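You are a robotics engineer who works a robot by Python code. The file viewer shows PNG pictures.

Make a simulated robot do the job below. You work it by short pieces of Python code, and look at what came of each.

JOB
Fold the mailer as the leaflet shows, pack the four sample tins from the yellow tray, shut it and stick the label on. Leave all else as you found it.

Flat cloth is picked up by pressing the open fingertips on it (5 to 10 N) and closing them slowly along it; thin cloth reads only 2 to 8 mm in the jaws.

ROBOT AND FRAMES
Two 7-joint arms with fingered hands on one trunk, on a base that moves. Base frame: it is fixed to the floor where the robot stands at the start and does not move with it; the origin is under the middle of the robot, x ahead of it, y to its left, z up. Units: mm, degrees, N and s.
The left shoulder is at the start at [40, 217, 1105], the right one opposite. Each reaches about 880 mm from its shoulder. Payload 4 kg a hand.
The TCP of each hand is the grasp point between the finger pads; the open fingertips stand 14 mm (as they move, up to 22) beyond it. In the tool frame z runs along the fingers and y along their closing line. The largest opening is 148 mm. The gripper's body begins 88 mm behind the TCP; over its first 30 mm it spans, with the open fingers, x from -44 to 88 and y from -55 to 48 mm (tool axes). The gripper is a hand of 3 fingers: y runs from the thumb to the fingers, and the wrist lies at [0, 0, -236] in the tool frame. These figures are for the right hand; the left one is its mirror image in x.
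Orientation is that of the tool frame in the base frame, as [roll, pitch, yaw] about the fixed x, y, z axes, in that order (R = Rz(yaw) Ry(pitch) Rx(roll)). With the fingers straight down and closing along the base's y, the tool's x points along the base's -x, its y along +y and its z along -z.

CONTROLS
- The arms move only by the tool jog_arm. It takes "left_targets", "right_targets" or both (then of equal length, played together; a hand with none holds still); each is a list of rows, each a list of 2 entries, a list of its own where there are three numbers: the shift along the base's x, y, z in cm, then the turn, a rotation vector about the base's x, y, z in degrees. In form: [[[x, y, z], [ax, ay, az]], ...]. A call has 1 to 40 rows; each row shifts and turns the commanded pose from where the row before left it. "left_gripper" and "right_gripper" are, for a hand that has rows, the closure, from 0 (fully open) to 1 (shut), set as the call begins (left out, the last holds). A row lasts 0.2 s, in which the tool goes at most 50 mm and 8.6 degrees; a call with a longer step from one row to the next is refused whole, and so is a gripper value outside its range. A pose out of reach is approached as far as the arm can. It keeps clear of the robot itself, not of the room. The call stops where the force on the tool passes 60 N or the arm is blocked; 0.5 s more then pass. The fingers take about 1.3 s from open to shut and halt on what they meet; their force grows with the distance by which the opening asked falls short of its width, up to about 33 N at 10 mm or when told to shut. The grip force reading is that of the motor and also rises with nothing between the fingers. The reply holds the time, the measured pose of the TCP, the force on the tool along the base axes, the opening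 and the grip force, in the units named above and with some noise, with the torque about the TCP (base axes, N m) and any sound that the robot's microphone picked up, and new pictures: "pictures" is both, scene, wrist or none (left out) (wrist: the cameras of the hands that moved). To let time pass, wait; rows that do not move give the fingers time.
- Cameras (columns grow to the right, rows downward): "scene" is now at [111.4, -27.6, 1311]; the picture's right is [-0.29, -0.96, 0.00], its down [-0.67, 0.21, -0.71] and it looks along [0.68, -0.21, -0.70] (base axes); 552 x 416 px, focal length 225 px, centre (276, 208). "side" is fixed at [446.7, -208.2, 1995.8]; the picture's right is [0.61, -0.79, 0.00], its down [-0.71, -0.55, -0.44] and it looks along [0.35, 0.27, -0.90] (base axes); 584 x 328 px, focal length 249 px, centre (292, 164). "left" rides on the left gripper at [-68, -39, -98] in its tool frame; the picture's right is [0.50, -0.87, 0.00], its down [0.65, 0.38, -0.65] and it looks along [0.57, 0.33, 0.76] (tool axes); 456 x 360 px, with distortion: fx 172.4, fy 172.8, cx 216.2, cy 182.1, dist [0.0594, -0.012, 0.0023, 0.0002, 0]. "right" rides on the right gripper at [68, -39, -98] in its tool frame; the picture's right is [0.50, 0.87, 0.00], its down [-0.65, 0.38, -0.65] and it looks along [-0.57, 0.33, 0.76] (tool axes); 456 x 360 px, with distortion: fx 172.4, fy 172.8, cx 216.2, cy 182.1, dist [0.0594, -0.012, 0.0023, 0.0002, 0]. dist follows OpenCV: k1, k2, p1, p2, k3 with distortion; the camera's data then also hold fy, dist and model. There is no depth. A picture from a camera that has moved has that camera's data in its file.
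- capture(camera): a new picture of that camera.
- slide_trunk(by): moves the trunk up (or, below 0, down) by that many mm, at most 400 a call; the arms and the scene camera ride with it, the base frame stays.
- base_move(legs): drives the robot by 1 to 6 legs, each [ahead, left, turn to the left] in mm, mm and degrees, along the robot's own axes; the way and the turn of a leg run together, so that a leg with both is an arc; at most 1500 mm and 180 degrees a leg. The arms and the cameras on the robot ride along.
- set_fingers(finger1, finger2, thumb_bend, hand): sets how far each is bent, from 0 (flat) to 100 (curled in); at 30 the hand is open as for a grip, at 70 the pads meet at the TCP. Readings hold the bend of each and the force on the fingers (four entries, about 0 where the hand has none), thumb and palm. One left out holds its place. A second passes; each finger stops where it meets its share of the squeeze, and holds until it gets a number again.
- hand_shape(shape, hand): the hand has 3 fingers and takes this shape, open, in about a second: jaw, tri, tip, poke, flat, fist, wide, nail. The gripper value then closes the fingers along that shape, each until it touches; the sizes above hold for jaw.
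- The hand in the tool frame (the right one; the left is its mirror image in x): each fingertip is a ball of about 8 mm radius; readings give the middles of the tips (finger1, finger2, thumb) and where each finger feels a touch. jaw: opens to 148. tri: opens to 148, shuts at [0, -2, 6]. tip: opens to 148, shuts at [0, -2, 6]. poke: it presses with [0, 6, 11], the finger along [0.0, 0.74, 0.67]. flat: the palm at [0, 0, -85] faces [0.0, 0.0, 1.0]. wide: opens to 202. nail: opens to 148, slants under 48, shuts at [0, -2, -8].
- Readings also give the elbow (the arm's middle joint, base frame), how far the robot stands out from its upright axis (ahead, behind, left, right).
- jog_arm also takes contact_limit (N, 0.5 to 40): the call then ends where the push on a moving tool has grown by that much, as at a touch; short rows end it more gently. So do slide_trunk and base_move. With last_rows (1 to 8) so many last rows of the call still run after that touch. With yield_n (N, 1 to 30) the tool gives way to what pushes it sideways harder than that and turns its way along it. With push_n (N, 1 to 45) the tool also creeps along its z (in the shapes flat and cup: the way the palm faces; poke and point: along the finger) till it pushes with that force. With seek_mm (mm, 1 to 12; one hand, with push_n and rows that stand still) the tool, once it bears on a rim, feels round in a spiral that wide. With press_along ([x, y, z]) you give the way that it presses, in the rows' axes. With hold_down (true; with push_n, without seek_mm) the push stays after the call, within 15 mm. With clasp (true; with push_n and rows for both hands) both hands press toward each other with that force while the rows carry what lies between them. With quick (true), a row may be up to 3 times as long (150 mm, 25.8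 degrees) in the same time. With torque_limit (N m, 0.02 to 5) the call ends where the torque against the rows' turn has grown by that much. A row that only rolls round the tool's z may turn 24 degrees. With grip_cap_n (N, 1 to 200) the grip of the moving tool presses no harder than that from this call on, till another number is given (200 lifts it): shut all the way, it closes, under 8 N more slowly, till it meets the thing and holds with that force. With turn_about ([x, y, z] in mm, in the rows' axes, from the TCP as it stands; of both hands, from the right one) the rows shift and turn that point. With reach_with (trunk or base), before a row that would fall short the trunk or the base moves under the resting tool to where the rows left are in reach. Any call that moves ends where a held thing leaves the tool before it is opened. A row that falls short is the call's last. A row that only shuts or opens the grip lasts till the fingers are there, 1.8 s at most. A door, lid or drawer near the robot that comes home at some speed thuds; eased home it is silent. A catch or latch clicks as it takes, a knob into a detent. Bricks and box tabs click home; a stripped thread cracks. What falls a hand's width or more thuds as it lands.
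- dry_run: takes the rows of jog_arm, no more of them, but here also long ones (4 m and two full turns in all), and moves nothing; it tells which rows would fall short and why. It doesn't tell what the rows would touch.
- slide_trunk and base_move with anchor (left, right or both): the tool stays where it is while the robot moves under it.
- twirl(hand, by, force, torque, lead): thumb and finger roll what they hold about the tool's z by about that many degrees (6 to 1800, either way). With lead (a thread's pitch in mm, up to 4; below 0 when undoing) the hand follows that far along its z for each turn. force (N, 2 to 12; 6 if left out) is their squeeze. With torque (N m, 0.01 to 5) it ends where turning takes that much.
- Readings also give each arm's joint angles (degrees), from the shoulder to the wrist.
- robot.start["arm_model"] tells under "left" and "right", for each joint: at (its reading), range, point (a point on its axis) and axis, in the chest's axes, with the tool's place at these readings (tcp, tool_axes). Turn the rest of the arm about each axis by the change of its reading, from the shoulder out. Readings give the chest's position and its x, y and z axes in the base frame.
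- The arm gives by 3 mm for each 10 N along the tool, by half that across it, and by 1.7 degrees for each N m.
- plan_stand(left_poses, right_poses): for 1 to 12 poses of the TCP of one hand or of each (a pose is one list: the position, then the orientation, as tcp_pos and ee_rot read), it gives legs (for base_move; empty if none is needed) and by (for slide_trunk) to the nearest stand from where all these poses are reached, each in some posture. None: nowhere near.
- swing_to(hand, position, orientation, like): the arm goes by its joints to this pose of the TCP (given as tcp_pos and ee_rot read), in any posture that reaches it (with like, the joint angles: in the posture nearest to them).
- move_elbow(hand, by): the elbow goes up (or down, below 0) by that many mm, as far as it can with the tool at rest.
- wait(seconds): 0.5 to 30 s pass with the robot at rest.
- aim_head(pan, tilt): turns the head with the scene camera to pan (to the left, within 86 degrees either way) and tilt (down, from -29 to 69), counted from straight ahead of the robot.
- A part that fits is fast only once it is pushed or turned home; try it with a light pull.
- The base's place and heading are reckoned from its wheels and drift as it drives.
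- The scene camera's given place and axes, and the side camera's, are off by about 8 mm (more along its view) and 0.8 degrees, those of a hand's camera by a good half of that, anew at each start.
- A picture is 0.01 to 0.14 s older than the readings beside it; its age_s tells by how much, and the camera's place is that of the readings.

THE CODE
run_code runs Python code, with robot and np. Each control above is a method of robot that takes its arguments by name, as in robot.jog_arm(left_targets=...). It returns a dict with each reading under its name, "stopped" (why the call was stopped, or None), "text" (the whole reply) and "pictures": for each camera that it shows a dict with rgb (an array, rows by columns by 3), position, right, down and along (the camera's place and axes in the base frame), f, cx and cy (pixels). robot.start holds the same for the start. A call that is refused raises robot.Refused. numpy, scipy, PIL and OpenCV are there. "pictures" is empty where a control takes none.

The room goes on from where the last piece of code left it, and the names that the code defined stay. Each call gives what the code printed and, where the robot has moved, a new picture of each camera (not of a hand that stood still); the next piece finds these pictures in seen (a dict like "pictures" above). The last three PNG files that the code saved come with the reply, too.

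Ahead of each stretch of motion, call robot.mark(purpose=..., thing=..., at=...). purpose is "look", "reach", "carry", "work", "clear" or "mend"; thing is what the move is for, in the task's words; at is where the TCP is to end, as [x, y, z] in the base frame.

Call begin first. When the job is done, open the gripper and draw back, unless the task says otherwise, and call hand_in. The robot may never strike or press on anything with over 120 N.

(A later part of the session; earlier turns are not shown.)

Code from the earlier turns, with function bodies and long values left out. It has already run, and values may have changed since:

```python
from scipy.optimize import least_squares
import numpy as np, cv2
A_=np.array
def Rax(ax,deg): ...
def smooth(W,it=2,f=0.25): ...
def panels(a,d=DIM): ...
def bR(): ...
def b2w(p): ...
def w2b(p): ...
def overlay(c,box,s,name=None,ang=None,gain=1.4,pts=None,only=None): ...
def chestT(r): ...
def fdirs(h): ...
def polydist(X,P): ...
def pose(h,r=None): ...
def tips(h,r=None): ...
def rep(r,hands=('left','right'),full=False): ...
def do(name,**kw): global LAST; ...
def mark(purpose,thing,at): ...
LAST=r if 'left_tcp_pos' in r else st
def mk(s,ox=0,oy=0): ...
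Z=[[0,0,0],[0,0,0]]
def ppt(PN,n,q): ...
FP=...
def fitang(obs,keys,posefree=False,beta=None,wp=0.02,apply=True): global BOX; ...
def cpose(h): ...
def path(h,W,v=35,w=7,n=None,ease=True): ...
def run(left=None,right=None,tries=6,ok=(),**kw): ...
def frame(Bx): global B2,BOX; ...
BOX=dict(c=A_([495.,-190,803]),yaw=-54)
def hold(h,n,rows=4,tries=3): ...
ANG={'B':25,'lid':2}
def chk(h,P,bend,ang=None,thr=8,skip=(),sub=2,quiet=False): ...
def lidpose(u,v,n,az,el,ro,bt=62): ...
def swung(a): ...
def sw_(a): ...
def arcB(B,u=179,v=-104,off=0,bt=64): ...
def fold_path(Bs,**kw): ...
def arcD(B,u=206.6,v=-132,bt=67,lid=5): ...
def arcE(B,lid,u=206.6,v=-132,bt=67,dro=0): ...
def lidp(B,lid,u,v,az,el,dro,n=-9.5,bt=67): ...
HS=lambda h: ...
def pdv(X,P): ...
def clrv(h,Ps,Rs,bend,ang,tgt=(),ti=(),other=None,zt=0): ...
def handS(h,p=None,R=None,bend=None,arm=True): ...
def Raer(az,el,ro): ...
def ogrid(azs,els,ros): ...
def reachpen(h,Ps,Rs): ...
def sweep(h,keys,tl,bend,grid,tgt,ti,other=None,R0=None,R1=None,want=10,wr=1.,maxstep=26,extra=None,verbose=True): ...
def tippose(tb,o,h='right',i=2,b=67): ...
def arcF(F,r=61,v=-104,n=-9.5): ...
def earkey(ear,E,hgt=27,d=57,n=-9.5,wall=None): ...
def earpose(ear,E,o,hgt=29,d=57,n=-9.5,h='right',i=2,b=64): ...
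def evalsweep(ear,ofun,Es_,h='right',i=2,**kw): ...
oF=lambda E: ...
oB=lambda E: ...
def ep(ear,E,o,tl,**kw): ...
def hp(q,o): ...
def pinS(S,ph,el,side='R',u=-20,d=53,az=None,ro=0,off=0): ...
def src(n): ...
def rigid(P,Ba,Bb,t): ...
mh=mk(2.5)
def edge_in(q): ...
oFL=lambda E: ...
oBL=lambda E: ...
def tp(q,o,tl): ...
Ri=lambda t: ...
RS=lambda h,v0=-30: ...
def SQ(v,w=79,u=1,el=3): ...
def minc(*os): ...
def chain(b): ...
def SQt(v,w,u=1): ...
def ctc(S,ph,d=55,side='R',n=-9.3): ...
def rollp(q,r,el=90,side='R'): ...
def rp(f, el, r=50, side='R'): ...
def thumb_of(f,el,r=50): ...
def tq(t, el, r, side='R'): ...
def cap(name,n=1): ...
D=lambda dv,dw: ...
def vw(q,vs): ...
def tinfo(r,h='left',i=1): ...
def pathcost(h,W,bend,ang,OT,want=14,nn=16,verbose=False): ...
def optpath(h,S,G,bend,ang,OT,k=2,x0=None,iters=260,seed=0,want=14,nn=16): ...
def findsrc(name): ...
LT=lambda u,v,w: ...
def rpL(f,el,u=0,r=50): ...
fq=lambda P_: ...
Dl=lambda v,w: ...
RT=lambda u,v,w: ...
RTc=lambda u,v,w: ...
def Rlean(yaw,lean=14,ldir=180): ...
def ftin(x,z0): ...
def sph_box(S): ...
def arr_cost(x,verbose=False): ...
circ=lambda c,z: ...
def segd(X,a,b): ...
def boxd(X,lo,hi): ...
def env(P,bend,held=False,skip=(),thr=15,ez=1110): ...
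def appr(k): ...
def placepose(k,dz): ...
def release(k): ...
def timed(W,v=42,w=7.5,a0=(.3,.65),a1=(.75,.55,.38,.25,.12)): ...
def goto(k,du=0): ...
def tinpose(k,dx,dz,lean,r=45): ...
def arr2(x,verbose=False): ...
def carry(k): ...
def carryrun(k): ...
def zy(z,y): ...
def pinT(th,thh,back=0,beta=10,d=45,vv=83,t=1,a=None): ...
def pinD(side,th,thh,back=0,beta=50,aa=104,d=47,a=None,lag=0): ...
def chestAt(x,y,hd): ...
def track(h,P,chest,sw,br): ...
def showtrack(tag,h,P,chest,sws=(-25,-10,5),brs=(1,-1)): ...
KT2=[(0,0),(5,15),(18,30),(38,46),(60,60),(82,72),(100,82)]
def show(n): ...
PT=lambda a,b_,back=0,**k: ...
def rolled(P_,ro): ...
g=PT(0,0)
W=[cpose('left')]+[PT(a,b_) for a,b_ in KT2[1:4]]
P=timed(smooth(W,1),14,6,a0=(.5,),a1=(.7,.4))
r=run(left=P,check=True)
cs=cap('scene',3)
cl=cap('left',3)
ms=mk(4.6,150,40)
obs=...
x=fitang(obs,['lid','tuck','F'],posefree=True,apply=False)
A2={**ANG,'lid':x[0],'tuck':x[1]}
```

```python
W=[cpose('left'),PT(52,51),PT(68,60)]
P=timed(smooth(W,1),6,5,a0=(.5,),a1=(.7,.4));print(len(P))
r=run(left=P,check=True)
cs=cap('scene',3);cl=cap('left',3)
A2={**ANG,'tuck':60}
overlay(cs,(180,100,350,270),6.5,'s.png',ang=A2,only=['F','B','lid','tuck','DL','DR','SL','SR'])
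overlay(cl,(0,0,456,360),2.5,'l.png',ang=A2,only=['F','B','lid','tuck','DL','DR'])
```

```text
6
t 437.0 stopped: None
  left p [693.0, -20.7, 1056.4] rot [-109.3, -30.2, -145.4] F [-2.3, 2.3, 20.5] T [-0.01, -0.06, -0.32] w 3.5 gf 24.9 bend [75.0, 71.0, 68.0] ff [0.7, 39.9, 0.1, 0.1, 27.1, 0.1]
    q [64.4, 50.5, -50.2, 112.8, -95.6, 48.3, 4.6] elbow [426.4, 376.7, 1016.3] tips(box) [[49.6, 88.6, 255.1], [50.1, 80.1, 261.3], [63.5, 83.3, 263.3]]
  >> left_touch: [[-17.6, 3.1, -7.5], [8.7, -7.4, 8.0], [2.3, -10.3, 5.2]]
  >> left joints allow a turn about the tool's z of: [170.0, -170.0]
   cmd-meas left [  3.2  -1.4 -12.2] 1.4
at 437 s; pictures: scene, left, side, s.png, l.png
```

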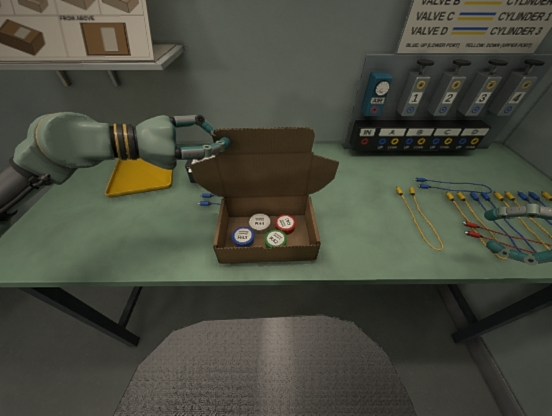

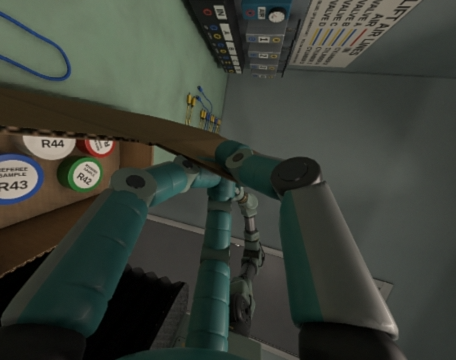

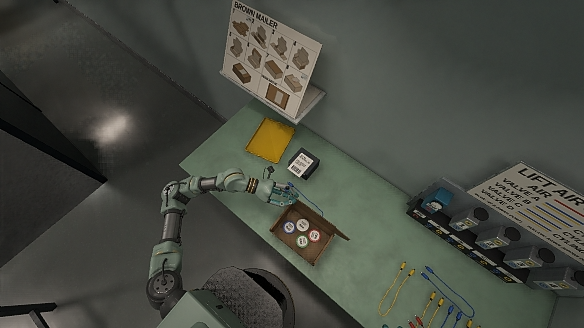

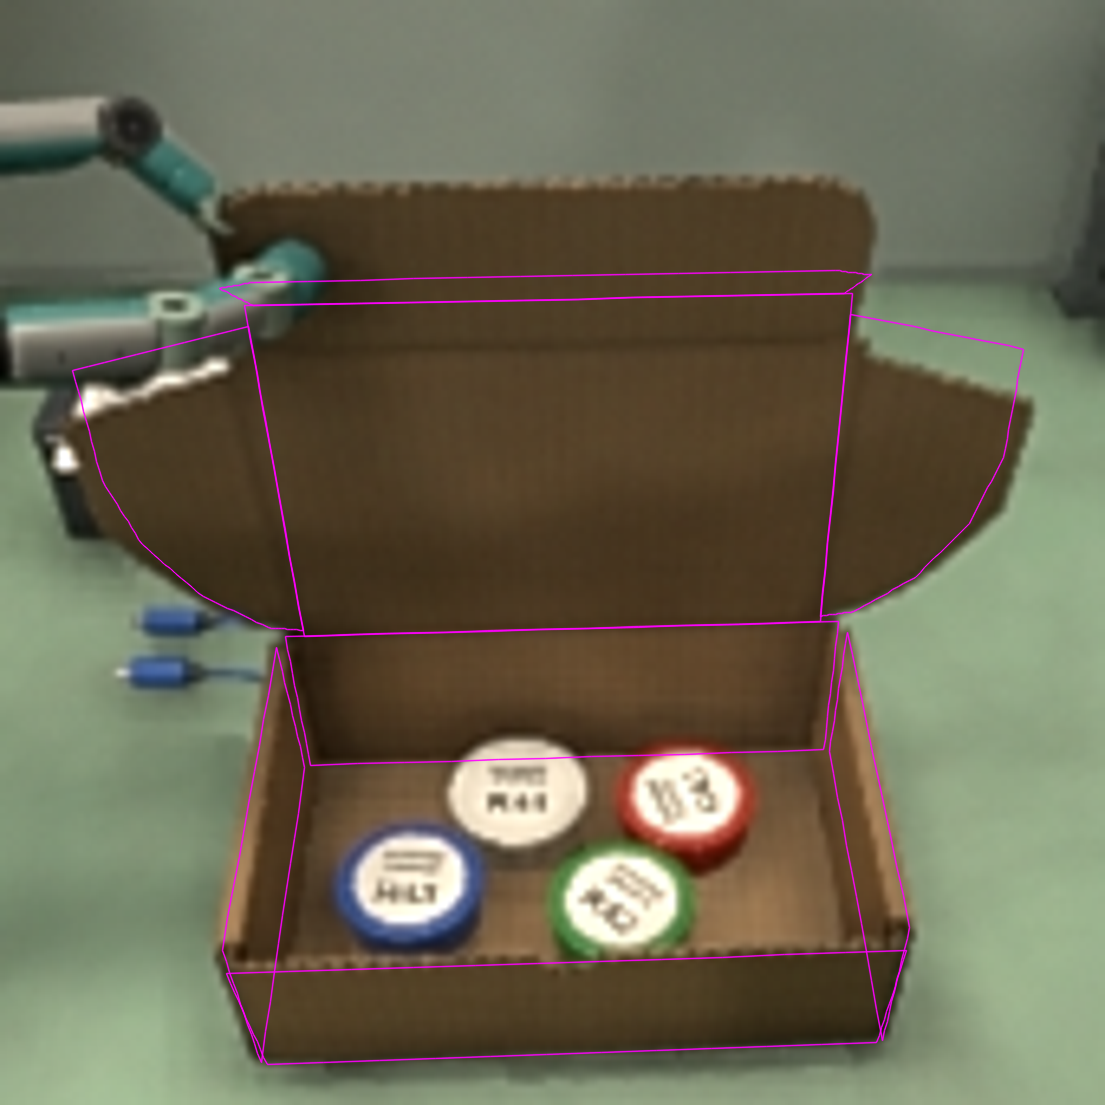

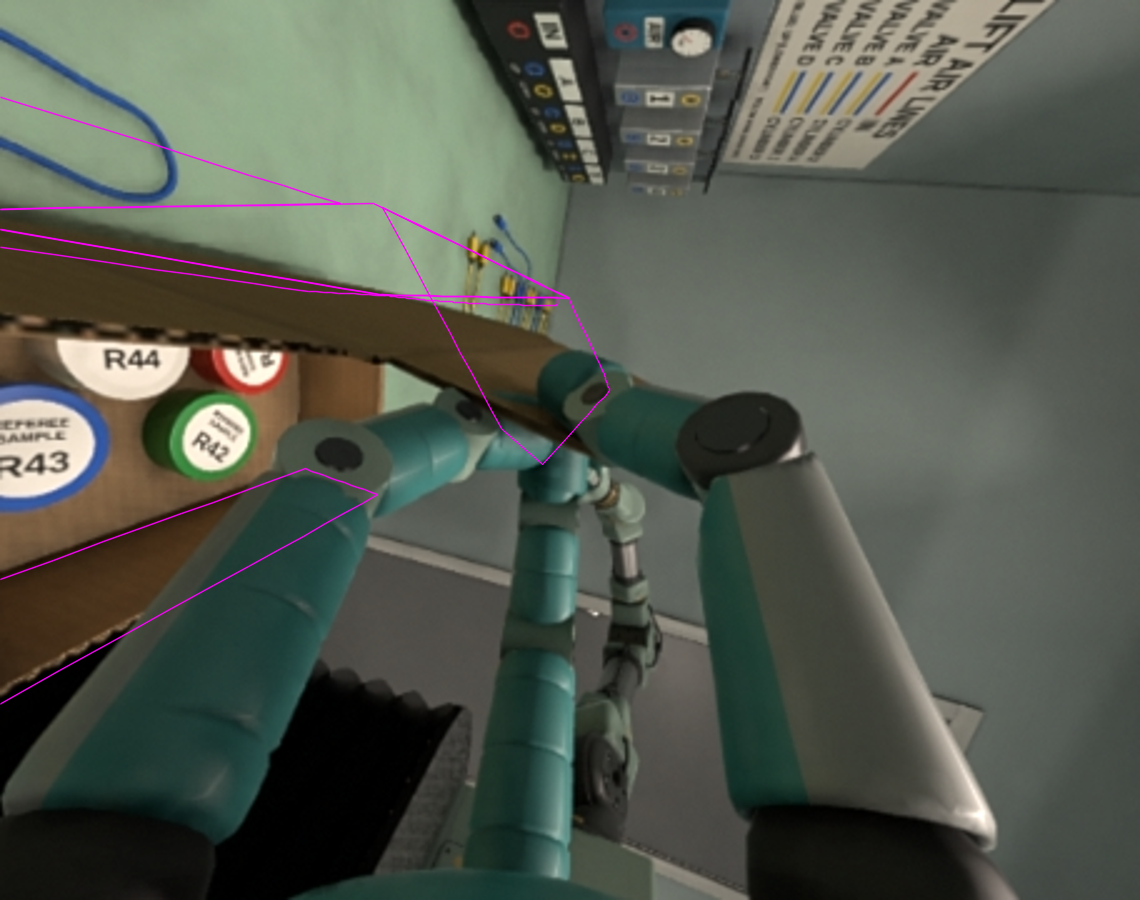

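```python
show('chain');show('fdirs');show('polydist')
print(LAST['left_fingertips'],LAST['left_touch'])
for b in (30,40,50,55,60,65,70,75,85,100): print(b,np.round(chain(b),1).tolist())
ms=mk(6.5,180,100)
obs=[(cs,ms,{'Df_R':(1032,405),'Df_L':(66,432),'Lf_R':(865,342),'T_R':(838,180),'Ft_R':(905,942),'Ft_L':(224,965),'C_FR':(882,1040),'C_FL':(258,1060)})]
x=fitang(obs,['B','lid','tuck','F'],posefree=True,apply=False)
A2={**ANG,'B':x[0],'lid':x[1],'tuck':x[2]}
overlay(cs,(180,100,350,270),6.5,'s.png',ang=A2,only=['F','B','lid','tuck','DL','DR','SL','SR'])
overlay(cl,(100,80,330,260),5,'l.png',ang=A2,only=['F','B','lid','tuck','DL','DR'],gain=2)
```

```text
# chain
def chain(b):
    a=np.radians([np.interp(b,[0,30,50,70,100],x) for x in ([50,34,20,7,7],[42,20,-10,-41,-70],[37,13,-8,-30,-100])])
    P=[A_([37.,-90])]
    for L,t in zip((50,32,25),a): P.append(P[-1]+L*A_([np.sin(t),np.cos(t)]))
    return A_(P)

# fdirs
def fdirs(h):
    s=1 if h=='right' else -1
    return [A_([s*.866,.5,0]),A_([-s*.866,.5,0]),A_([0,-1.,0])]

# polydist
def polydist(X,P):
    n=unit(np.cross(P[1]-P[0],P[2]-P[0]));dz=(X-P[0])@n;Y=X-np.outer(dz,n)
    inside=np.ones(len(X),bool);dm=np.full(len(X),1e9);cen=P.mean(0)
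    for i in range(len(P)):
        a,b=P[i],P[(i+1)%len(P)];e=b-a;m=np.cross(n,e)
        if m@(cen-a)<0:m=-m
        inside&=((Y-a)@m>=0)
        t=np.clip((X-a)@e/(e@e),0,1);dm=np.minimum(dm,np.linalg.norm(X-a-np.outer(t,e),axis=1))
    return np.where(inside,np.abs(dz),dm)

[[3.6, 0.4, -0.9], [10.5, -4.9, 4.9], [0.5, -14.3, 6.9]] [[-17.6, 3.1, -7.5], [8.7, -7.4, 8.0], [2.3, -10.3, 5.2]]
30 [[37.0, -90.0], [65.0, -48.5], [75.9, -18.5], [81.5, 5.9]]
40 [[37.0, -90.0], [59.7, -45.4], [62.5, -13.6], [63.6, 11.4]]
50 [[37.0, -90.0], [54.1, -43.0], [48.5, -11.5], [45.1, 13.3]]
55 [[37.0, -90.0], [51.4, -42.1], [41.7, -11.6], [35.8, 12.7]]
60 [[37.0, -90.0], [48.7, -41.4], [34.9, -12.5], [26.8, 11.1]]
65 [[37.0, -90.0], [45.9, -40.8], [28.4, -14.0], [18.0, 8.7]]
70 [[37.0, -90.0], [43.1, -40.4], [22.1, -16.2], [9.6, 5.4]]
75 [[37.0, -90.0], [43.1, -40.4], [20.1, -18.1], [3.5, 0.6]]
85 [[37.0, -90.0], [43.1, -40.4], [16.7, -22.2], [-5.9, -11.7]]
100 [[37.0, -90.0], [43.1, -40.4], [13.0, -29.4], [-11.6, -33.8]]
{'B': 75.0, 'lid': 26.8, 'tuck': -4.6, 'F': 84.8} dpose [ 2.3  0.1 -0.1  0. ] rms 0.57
at 437 s; pictures: s.png, l.png
```

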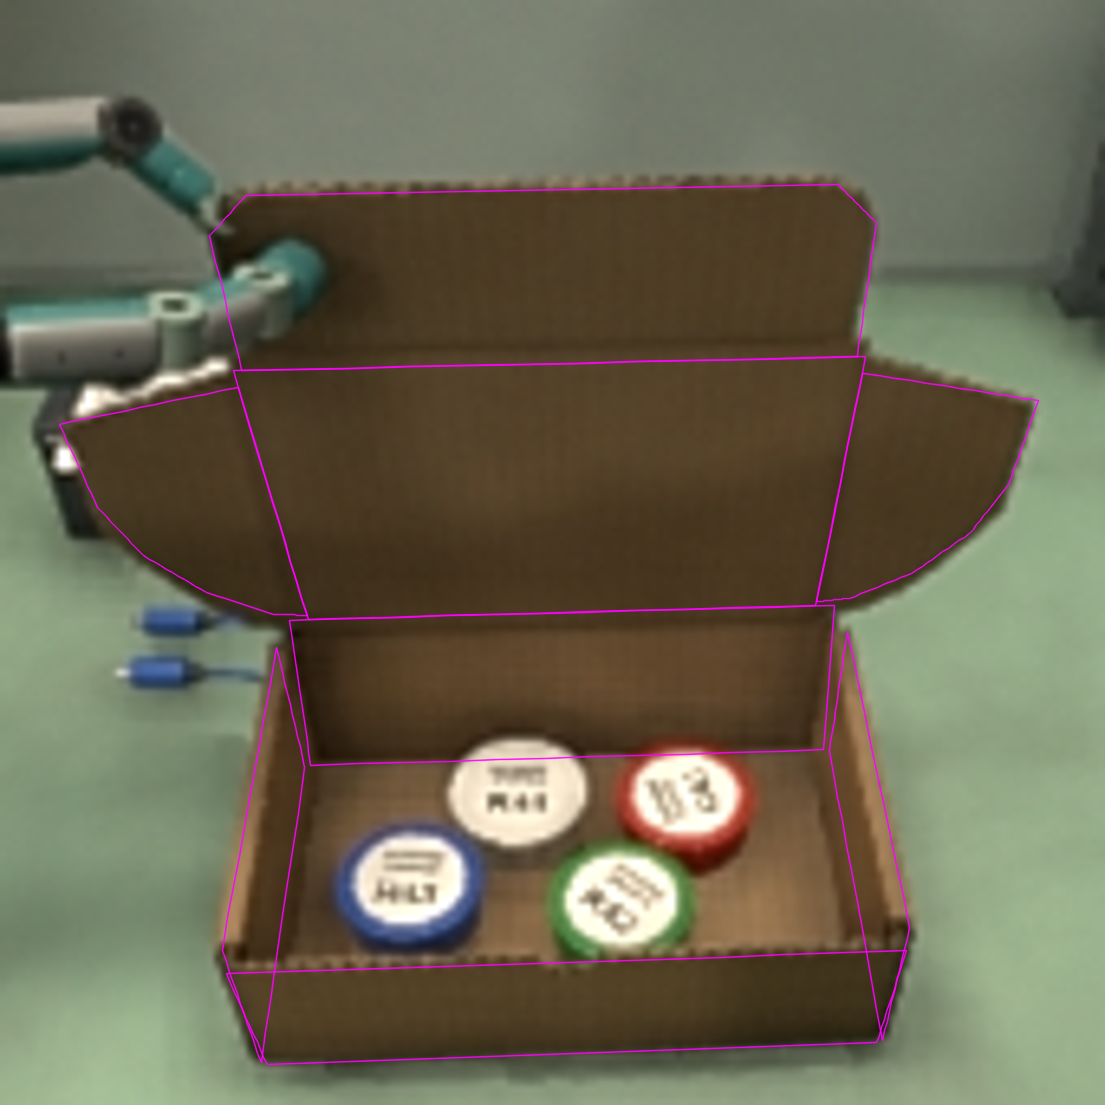

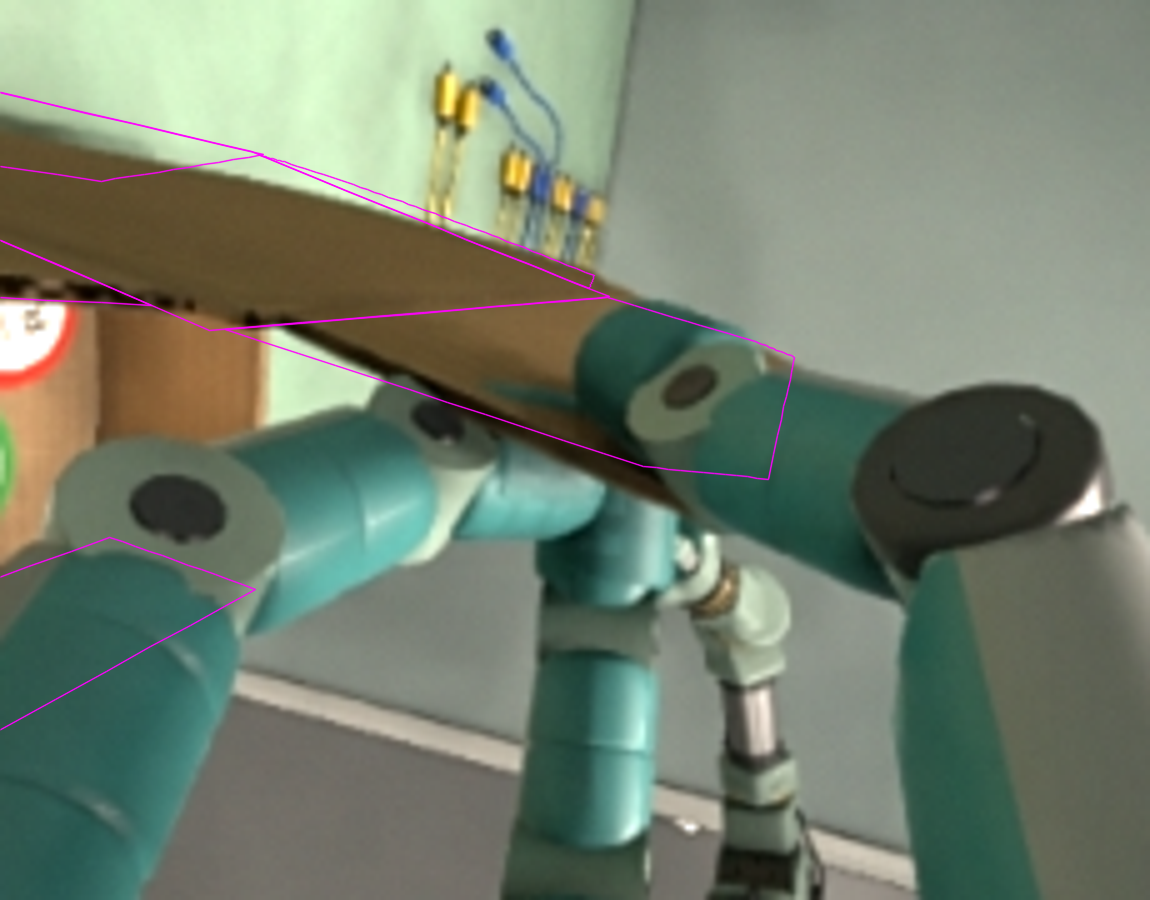

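```python
def fchain(r):
    b=np.interp(-r,[-81.5,-63.6,-45.1,-35.8,-26.8,-18,-9.6],[30,40,50,55,60,65,70]);c=chain(b).copy();dz=c[3,1]-6
    c[1:,1]-=dz*A_([0.2,0.8,1]);return c
def fpts(h,i,r,n=8):
    c=fchain(r);d=fdirs(h)[i];S=[]
    for j in range(3):
        for t in np.linspace(0,1,n,endpoint=(j==2)):
            q=c[j]+(c[j+1]-c[j])*t;S.append(np.r_[d*q[0]+[0,0,q[1]],(12,np.interp(t,[0,.4,1],[13,9,9]),np.interp(t,[0,1],[8.5,7.5]))[j]])
    return A_(S)
def sdist(X,P,side):
    """signed clearance of spheres X (n,4) from polygon P; side: unit normal toward the allowed side"""
    d=polydist(X[:,:3],P);s=(X[:,:3]-P[0])@side
    ins=np.abs(np.abs(s)-d)<1e-6
    return np.where(ins&(s<0),-d,d)-X[:,3]-1.5
def wpts(h,i,r,p,R):
    S=fpts(h,i,r);return np.c_[p+S[:,:3]@R.T,S[:,3]]
def fork(h,pan,a,Rof,io,ii,r,rt,dT,vc,ro0):
    PN=panels(a);P=b2w(PN[pan]);F=PN['_'+pan];nin=bR()@F[:3,2]
    if pan=='tuck': e_d=bR()@F[:3,0];e_c=bR()@F[:3,1];o=b2w(ppt(PN,pan,[297.8,0,0]))
    else:
        t=1 if pan=='DL' else -1;e_d=t*bR()@F[:3,1];e_c=bR()@F[:3,0];o=b2w(ppt(PN,pan,[150.8,t*109,0]))
    def mkp(x):
        R=Rof(x[2]);return o+e_d*x[0]+nin*x[1]+e_c*vc-R@A_([0,0,6.]),R
    def f(x):
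        p,R=mkp(x);T=wpts(h,io,rt,p,R);I=wpts(h,ii,r,p,R)
        return [sdist(T,P,-nin).min(),sdist(I,P,nin).min(),(T[-1,:3]-o)@e_d-dT]
    s=least_squares(f,[dT-15,12,ro0],x_scale=[1,1,2]);p,R=mkp(s.x)
    T=wpts(h,io,rt,p,R);I=wpts(h,ii,r,p,R);jt=sdist(T,P,-nin).argmin();ji=sdist(I,P,nin).argmin()
    loc=lambda X:[round(float((X[:3]-o)@e)) for e in (e_d,e_c)]
    oth={}
    for i in range(3):
        X=wpts(h,i,rt if i==io else r,p,R)
        for n_,Q in PN.items():
            if n_[0]=='_' or (n_==pan and i in(io,ii)): continue
            d=(polydist(X[:,:3],b2w(Q))-X[:,3]-1.5).min()
            if d<10: oth['%s:%d'%(n_,i)]=round(float(d),1)
    return (p,R),s.x,dict(res=round(float(np.abs(s.fun).max()),2),out=(int(jt),loc(T[jt])),inn=(int(ji),loc(I[ji])),oth=oth)
Rc=cpose('left')[1];print(Rc[:,2],pose('left')[0])
Rof=lambda ro:Rc@Rax([0,0,1],ro)
FK=[];ro=0
for th,ld,df in ((10,6,1),(22,4,3),(40,3,5),(60,3,5),(80,3,5),(100,3,5),(108,3,5)):
    P_,x,inf=fork('left','tuck',{**ANG,'lid':ld,'tuck':th},Rof,2,0,25,25+df,54,80,ro);ro=x[2]+15;FK.append(P_)
    print(th,x.round(1),P_[0].round(1),inf)
showtrack('fork','left',[cpose('left')]+FK,chestT(LAST),brs=(1,))
```

```text
[ 0.4 -0.9 -0.3] [ 693.   -20.7 1056.4]
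10 [38.2 10.1 -5.7] [ 701.3  -25.1 1061.6] {'res': 0.0, 'out': (18, [64, 96]), 'inn': (23, [15, 90]), 'oth': {'lid:0': 8.9}}
22 [36.4 11.8  7.8] [ 699.6  -25.1 1055.7] {'res': 0.0, 'out': (17, [66, 94]), 'inn': (23, [14, 92]), 'oth': {'lid:0': 8.0}}
40 [35.5 13.5 27.1] [ 693.6  -25.1 1045.6] {'res': 0.0, 'out': (23, [54, 73]), 'inn': (23, [14, 92]), 'oth': {'lid:0': 8.0}}
60 [38.3 14.4 42.3] [ 686.   -25.1 1034. ] {'res': 0.0, 'out': (23, [54, 70]), 'inn': (19, [19, 106]), 'oth': {}}
80 [41.4 15.2 56. ] [ 682.5  -25.1 1019.8] {'res': 0.0, 'out': (23, [54, 68]), 'inn': (18, [21, 108]), 'oth': {}}
100 [44.  15.5 69.5] [ 684.7  -25.1 1004.5] {'res': 0.0, 'out': (23, [54, 66]), 'inn': (17, [21, 109]), 'oth': {'lid:0': 8.9, 'DL:0': 6.0}}
108 [44.8 15.5 75.3] [687.3 -25.1 998.7] {'res': 0.0, 'out': (23, [54, 66]), 'inn': (17, [20, 108]), 'oth': {'lid:0': 6.2, 'DL:0': 3.0}}
fork +  | m  28 j4 q5  -96> -99 q6   48>  46 q7    5> -71 | m  28 j4 q5  -82> -87 q6   33>  30 q7    5> -69 | m  28 j4 q5  -58> -64 q6   18>  14 q7   -6> -79
at 437 s; pictures: none, as the robot has not moved
```

```python
p,R=cpose('left')
P=[(A_([696,-22,1052.]),R),(A_([698,-23,1058.]),R),(A_([699.5,-24,1058.]),Rof(2)),(FK[1][0]+[0,0,1],Rof(5)),FK[1]]
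r=run(left=P,check=True,left_gripper=0.77);print(r['left_fingertips'])
cs=cap('scene',3);cl=cap('left',3)
A2={**ANG,'lid':4,'tuck':22}
overlay(cs,(180,100,350,270),6.5,'s.png',ang=A2,only=['F','B','lid','tuck','DL','DR','SL','SR'])
overlay(cl,(100,80,330,260),5,'l.png',ang=A2,only=['F','B','lid','tuck','DL','DR'],gain=2)
```

```text
t 438.6 stopped: None
  left p [699.0, -25.3, 1055.9] rot [-109.2, -24.3, -147.2] F [-0.3, -0.8, 0.0] T [0.0, 0.16, 0.02] w 33.2 gf 19.2 bend [72.0, 76.0, 60.0] ff [0.5, 16.5, 0.1, 0.1, 10.6, 0.0]
    q [65.8, 49.7, -51.1, 112.2, -96.6, 49.2, -0.9] elbow [432.1, 374.2, 1019.9] tips(box) [[57.4, 91.3, 244.7], [56.1, 88.5, 256.3], [69.8, 81.6, 268.5]]
  >> left_touch: [[-25.0, 13.0, -4.6], [-1.1, -1.6, -0.3], [2.5, -15.9, 0.2]]
  >> left joints allow a turn about the tool's z of: [170.0, -180.0]
   cmd-meas left [ 0.6  0.2 -0.2] 0.6
[[-5.5, 8.2, -3.6], [1.7, -1.3, -5.2], [-0.4, -19.2, 2.6]]
at 439 s; pictures: scene, left, side, s.png, l.png
```

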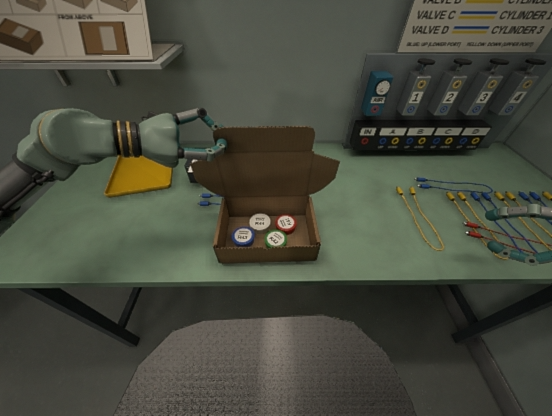

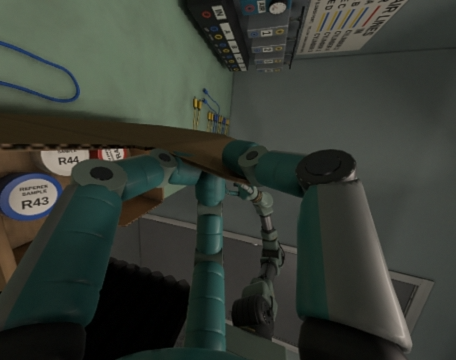

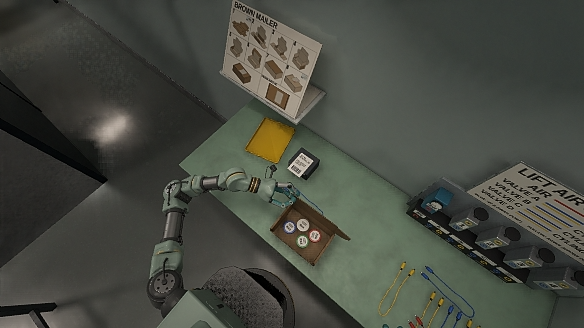

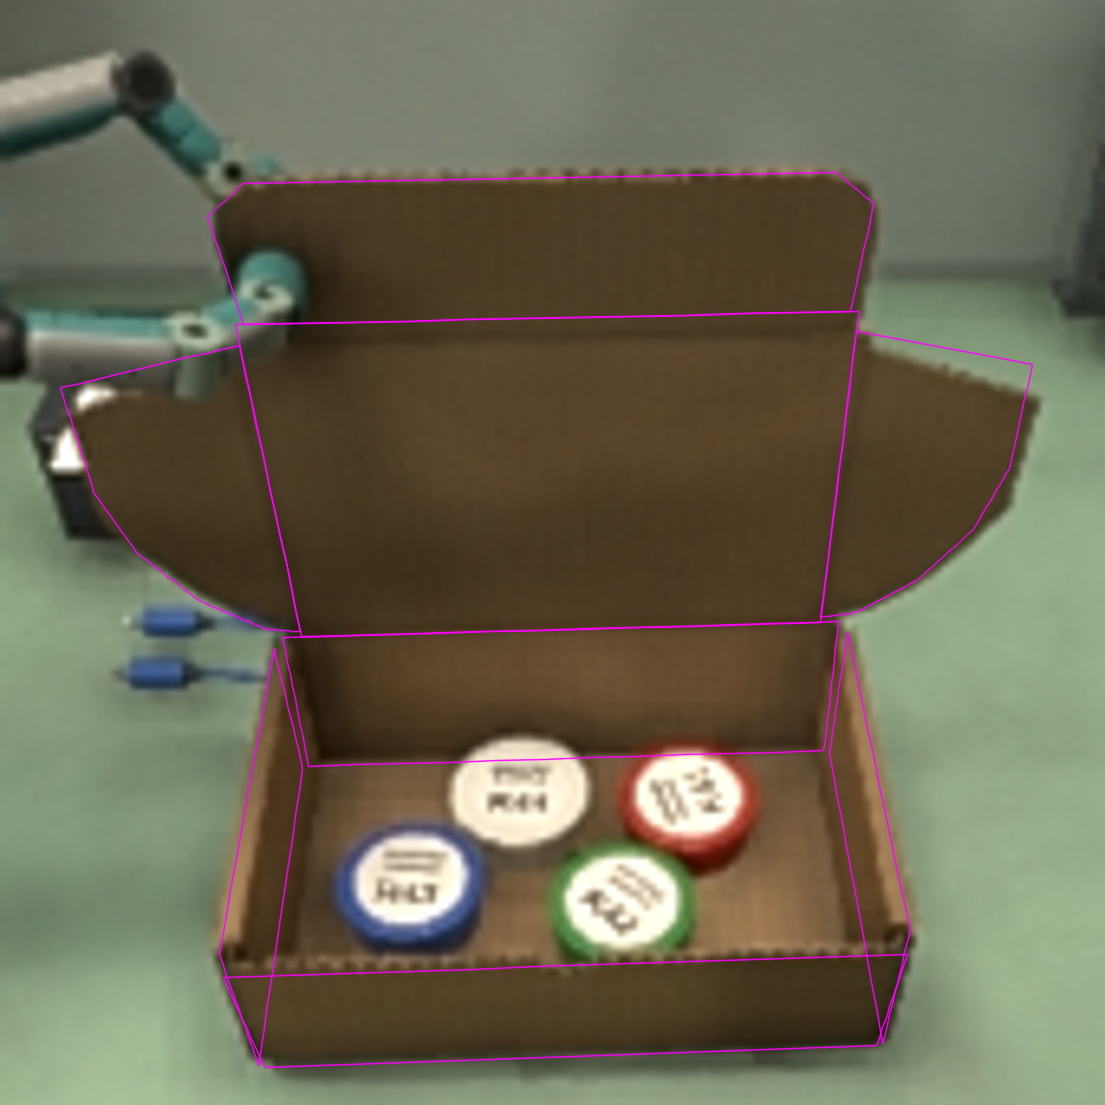

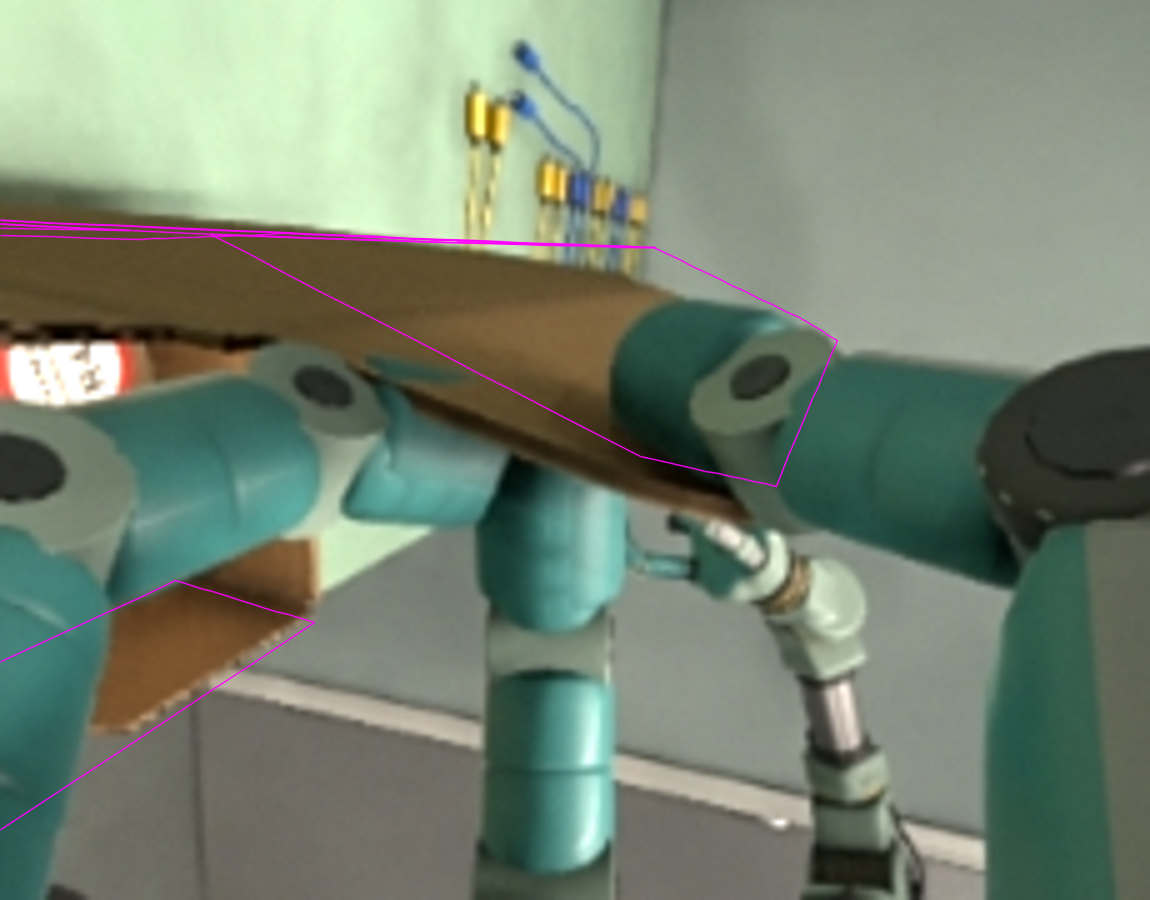

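```python
r=robot.capture(camera='left');print(r['text'][:1500])
print([l for l in LAST['text'].split('\n') if l.startswith('left')])
ms=mk(6.5,180,100)
obs=[(cs,ms,{'Df_R':(1039,402),'Df_L':(68,418),'Lf_R':(872,333),'T_R':(838,172),'Ft_R':(908,945),'Ft_L':(224,965),'C_FR':(882,1043),'C_FL':(258,1063)}),(cl,mk(5,100,80),{'Lf_R':(635,280),'Lf_L':(272,346)})]
x=fitang(obs,['B','lid','tuck','F'],posefree=True,apply=False)
```

```text
taken
['left_tcp_pos: [699.0, -25.3, 1055.9]', 'left_ee_rot: [-109.2, -24.3, -147.2]', 'left_force: [-0.3, -0.8, 0.0]', 'left_wrist_torque: [0.0, 0.16, 0.02]', 'left_grip_width: 33.2', 'left_finger_force: 19.2', 'left_shape: jaw', 'left_bend: [72.0, 76.0, 60.0]', 'left_finger forces: [0.5, 16.5, 0.1, 0.1, 10.6, 0.0]', 'left_fingertips: [[-5.5, 8.2, -3.6], [1.7, -1.3, -5.2], [-0.4, -19.2, 2.6]]', 'left_touch: [[-25.0, 13.0, -4.6], [-1.1, -1.6, -0.3], [2.5, -15.9, 0.2]]', 'left_joint angles: [65.8, 49.7, -51.1, 112.2, -96.6, 49.2, -0.9]', 'left_elbow: [432.1, 374.2, 1019.9]', "left joints allow a turn about the tool's z of: [170.0, -180.0]"]
{'B': 97.0, 'lid': -8.3, 'tuck': 14.1, 'F': 85.3} dpose [ 2.4 -1.9 -0.5  0. ] rms 2.68
at 439 s; pictures: none, as the robot has not moved
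```

```python
r=do('set_fingers',hand='left',finger1=61,finger2=57,thumb_bend=62);rep(r,['left']);print(r['left_fingertips'])
cs=cap('scene',3);cl=cap('left',3)
A2={**ANG,'lid':4,'tuck':22}
overlay(cs,(180,100,350,270),6.5,'s.png',ang=A2,only=['F','B','lid','tuck','DL','DR','SL','SR'])
overlay(cl,(100,80,330,260),5,'l.png',ang=A2,only=['F','B','lid','tuck','DL','DR'],gain=2)
```

```text
t 440.0 stopped: None
  left p [698.6, -24.8, 1054.6] rot [-109.3, -24.1, -147.0] F [0.0, -0.3, -0.1] T [0.02, 0.19, 0.08] w 35.8 gf 4.3 bend [58.0, 57.0, 59.0] ff [4.0, 0.0, 0.0, 0.1, 3.5, 0.1]
    q [65.8, 49.8, -51.3, 112.3, -96.8, 49.3, -0.9] elbow [430.2, 372.2, 1017.6] tips(box) [[68.7, 100.1, 223.4], [28.3, 70.0, 249.3], [72.0, 81.6, 271.8]]
  >> left_mean force: [-0.32, -0.41, 0.47]
  >> left_touch: [[-31.5, 14.4, 5.6], -, [4.1, -18.7, 0.7]]
  >> right_mean force: [-0.15, -0.27, -0.3]
[[-26.7, 20.1, 0.0], [29.8, 16.1, 2.0], [-0.3, -24.5, 2.7]]
at 440 s; pictures: scene, side, s.png, l.png
```

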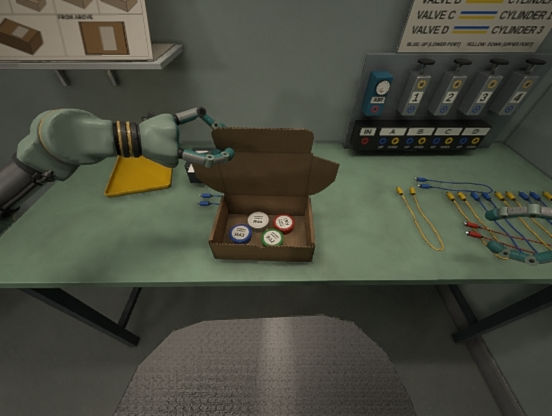

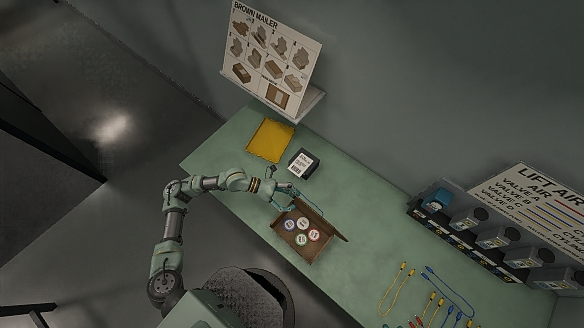

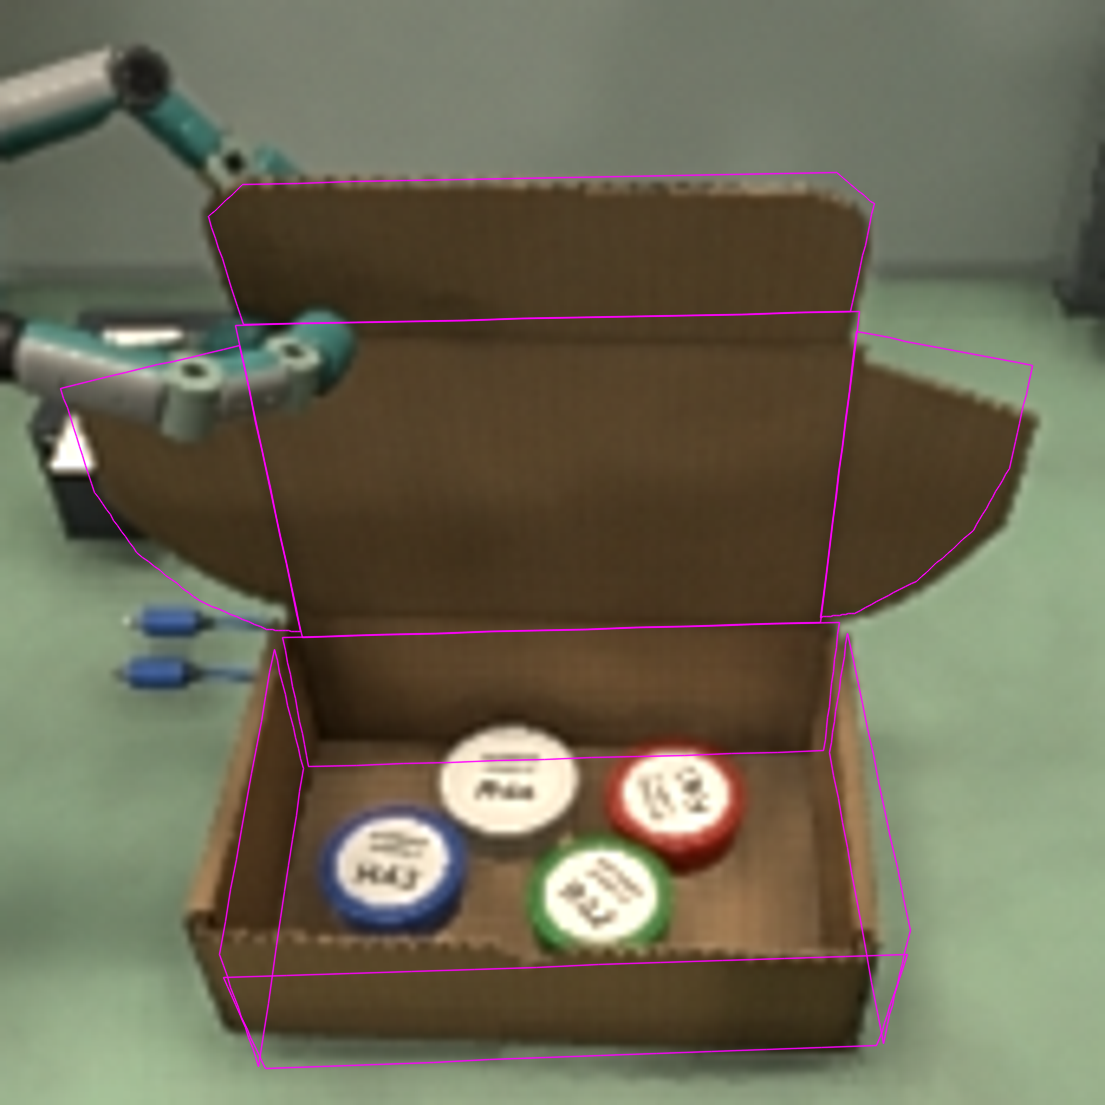

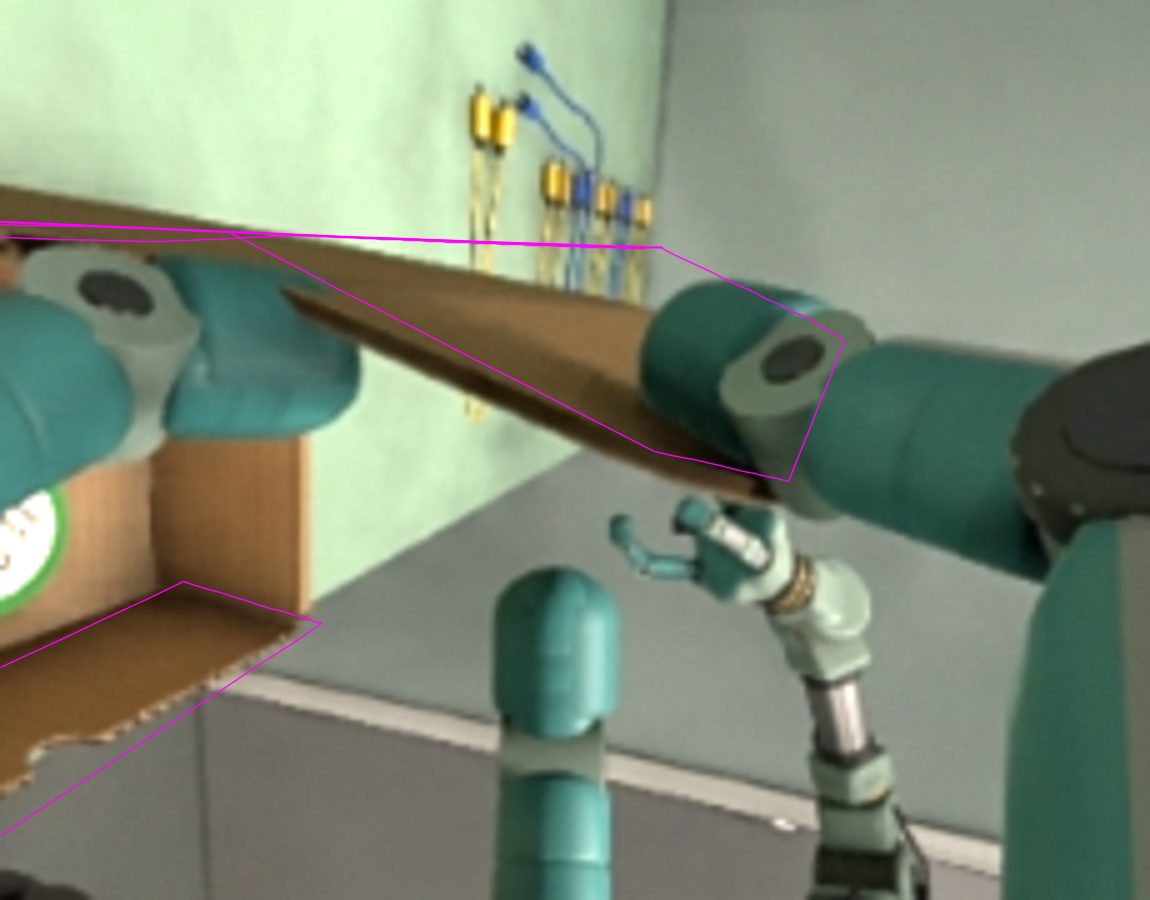

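```python
cd_=cap('side',4)
overlay(cd_,(270,180,365,275),11,'d.png',ang=False,gain=1.6)
overlay(cl,(0,0,456,360),2.5,'l.png',ang=False,gain=2)
ms=mk(6.5,180,100)
obs=[(cs,ms,{'Df_R':(1037,418),'Lf_R':(866,346),'T_R':(826,195),'Ft_R':(876,953),'Ft_L':(190,930),'C_FR':(860,1050),'C_FL':(226,1027),'St_FL':(187,908),'N':(528,965)})]
x=fitang(obs,['lid','tuck','F'],posefree=True,apply=False)
```

```text
{'lid': 12.9, 'tuck': 8.1, 'F': 84.1} dpose [ 9.   7.1 -4.6  0. ] rms 0.82
at 440 s; pictures: d.png, l.png
```

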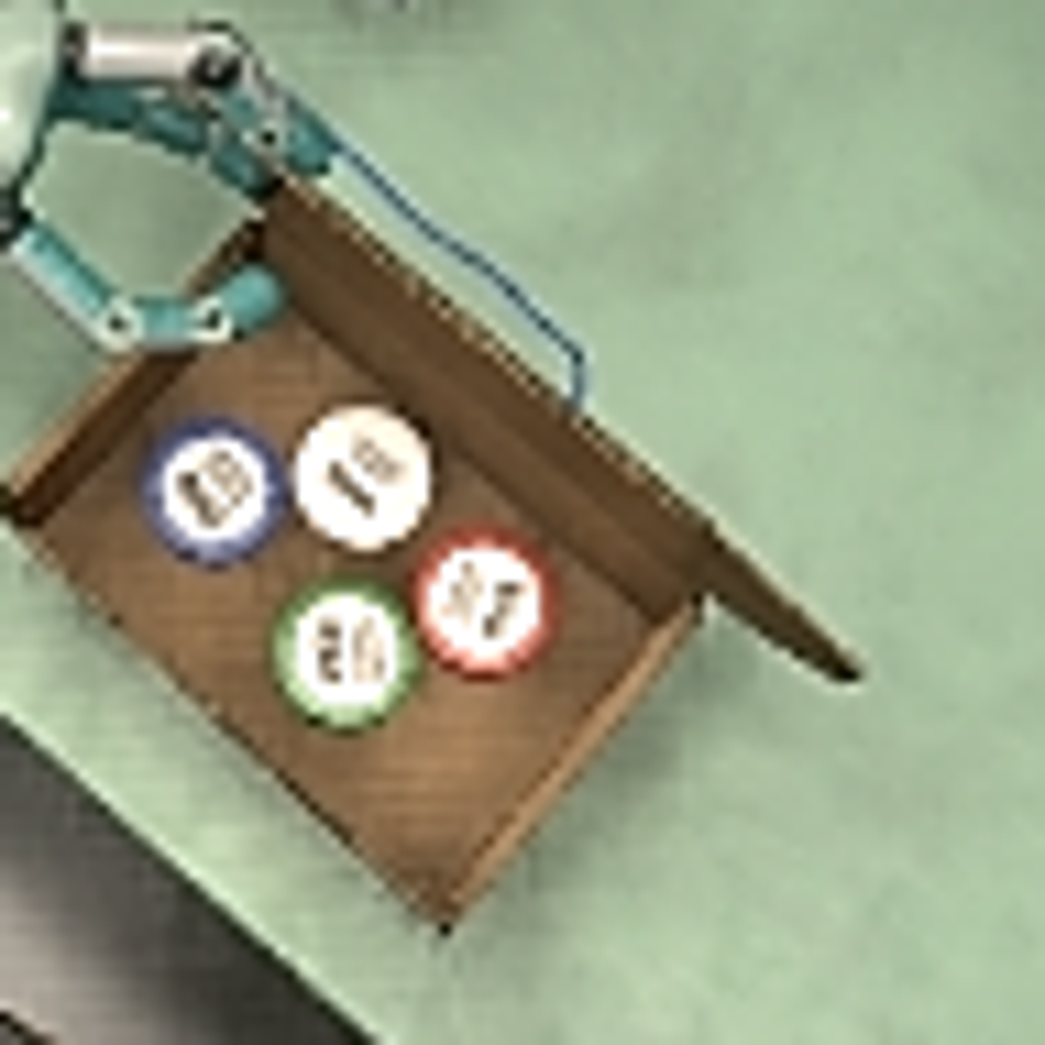

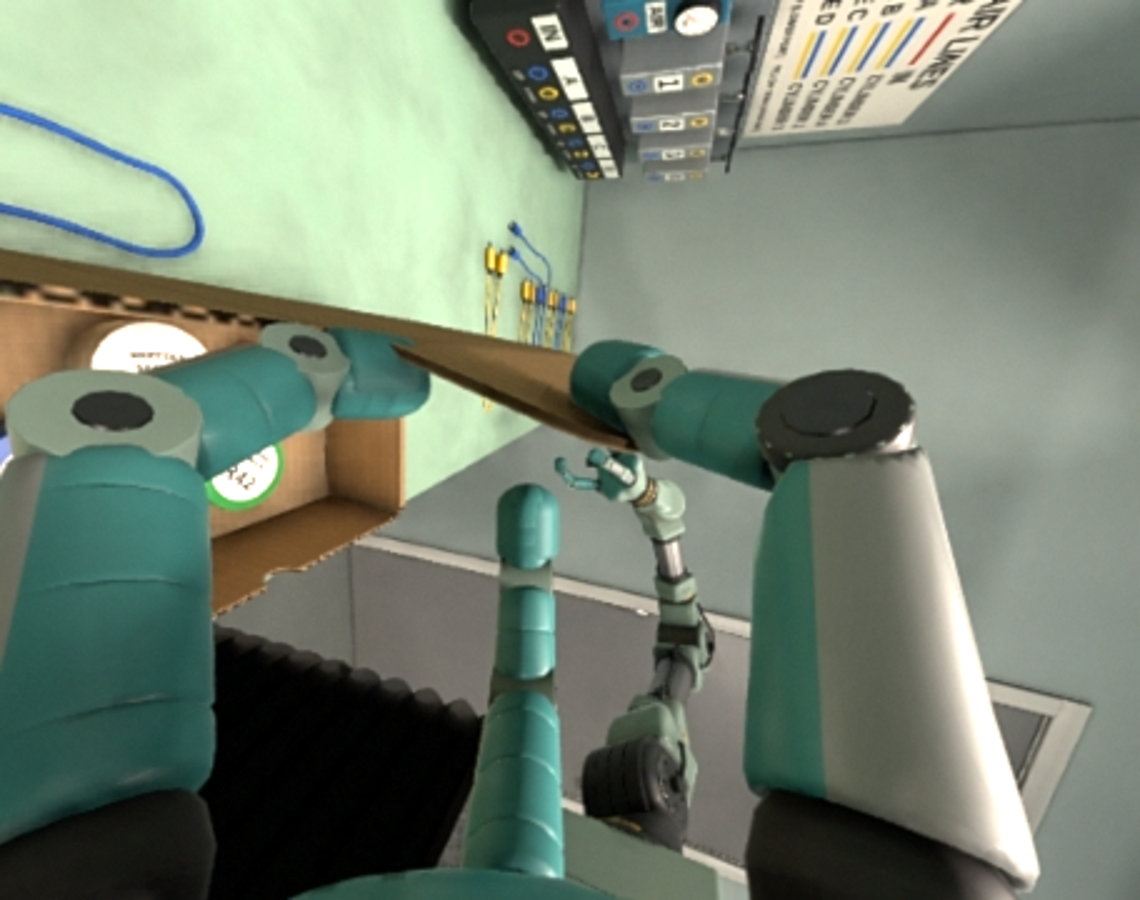

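```python
FP['Tr_L']=('tuck',(298,106));FP['Tc_L']=('tuck',(362,101))
obs=[(cs,ms,{'Df_R':(1037,418),'Lf_R':(866,346),'T_R':(826,195),'Ft_R':(876,953),'Ft_L':(190,930),'C_FR':(860,1050),'C_FL':(226,1027),'St_FL':(187,908),'N':(528,965)}),
 (cl,mh,{'Tr_L':(393,347),'Tc_L':(630,447),'Ft_R':(402,514),'N':(282,577)})]
x=fitang(obs,['B','lid','tuck','F'],posefree=True,apply=True);frame(BOX);print(BOX,ANG)
overlay(cs,(180,100,350,270),6.5,'s.png',only=['F','B','lid','tuck','DL','DR','SL','SR'])
overlay(cl,(0,0,456,360),2.5,'l.png',only=['F','B','lid','tuck','DL','DR'],gain=2)
PN=panels(ANG);Fm=PN['_tuck'];o=ppt(PN,'tuck',[297.8,0,0])
for q in w2b(tips('left')): print(((q-o)@Fm[:3,:3]).round(1))
```

```text
{'B': 95.2, 'lid': -2.3, 'tuck': 12.0, 'F': 84.3} dpose [ 8.5  5.1 -4.7  0. ] rms 2.33
{'c': array([ 648.7, -105.1,  803. ]), 'yaw': np.float64(-4.726617627587949)} {'B': 95.2, 'lid': -2.3, 'F': 84.3, 'FL': 90, 'BR': 90, 'BL': 90, 'FR': 90, 'SR': 90, 'IR': 180, 'DR': 0.5, 'DL': 1.0, 'SL': 90, 'IL': 180, 'tuck': 12.0}
[ 4.8 99.6  8.9]
[39.6 66.3 38.8]
[50.4 81.5 -8.2]
at 440 s; pictures: s.png, l.png
```

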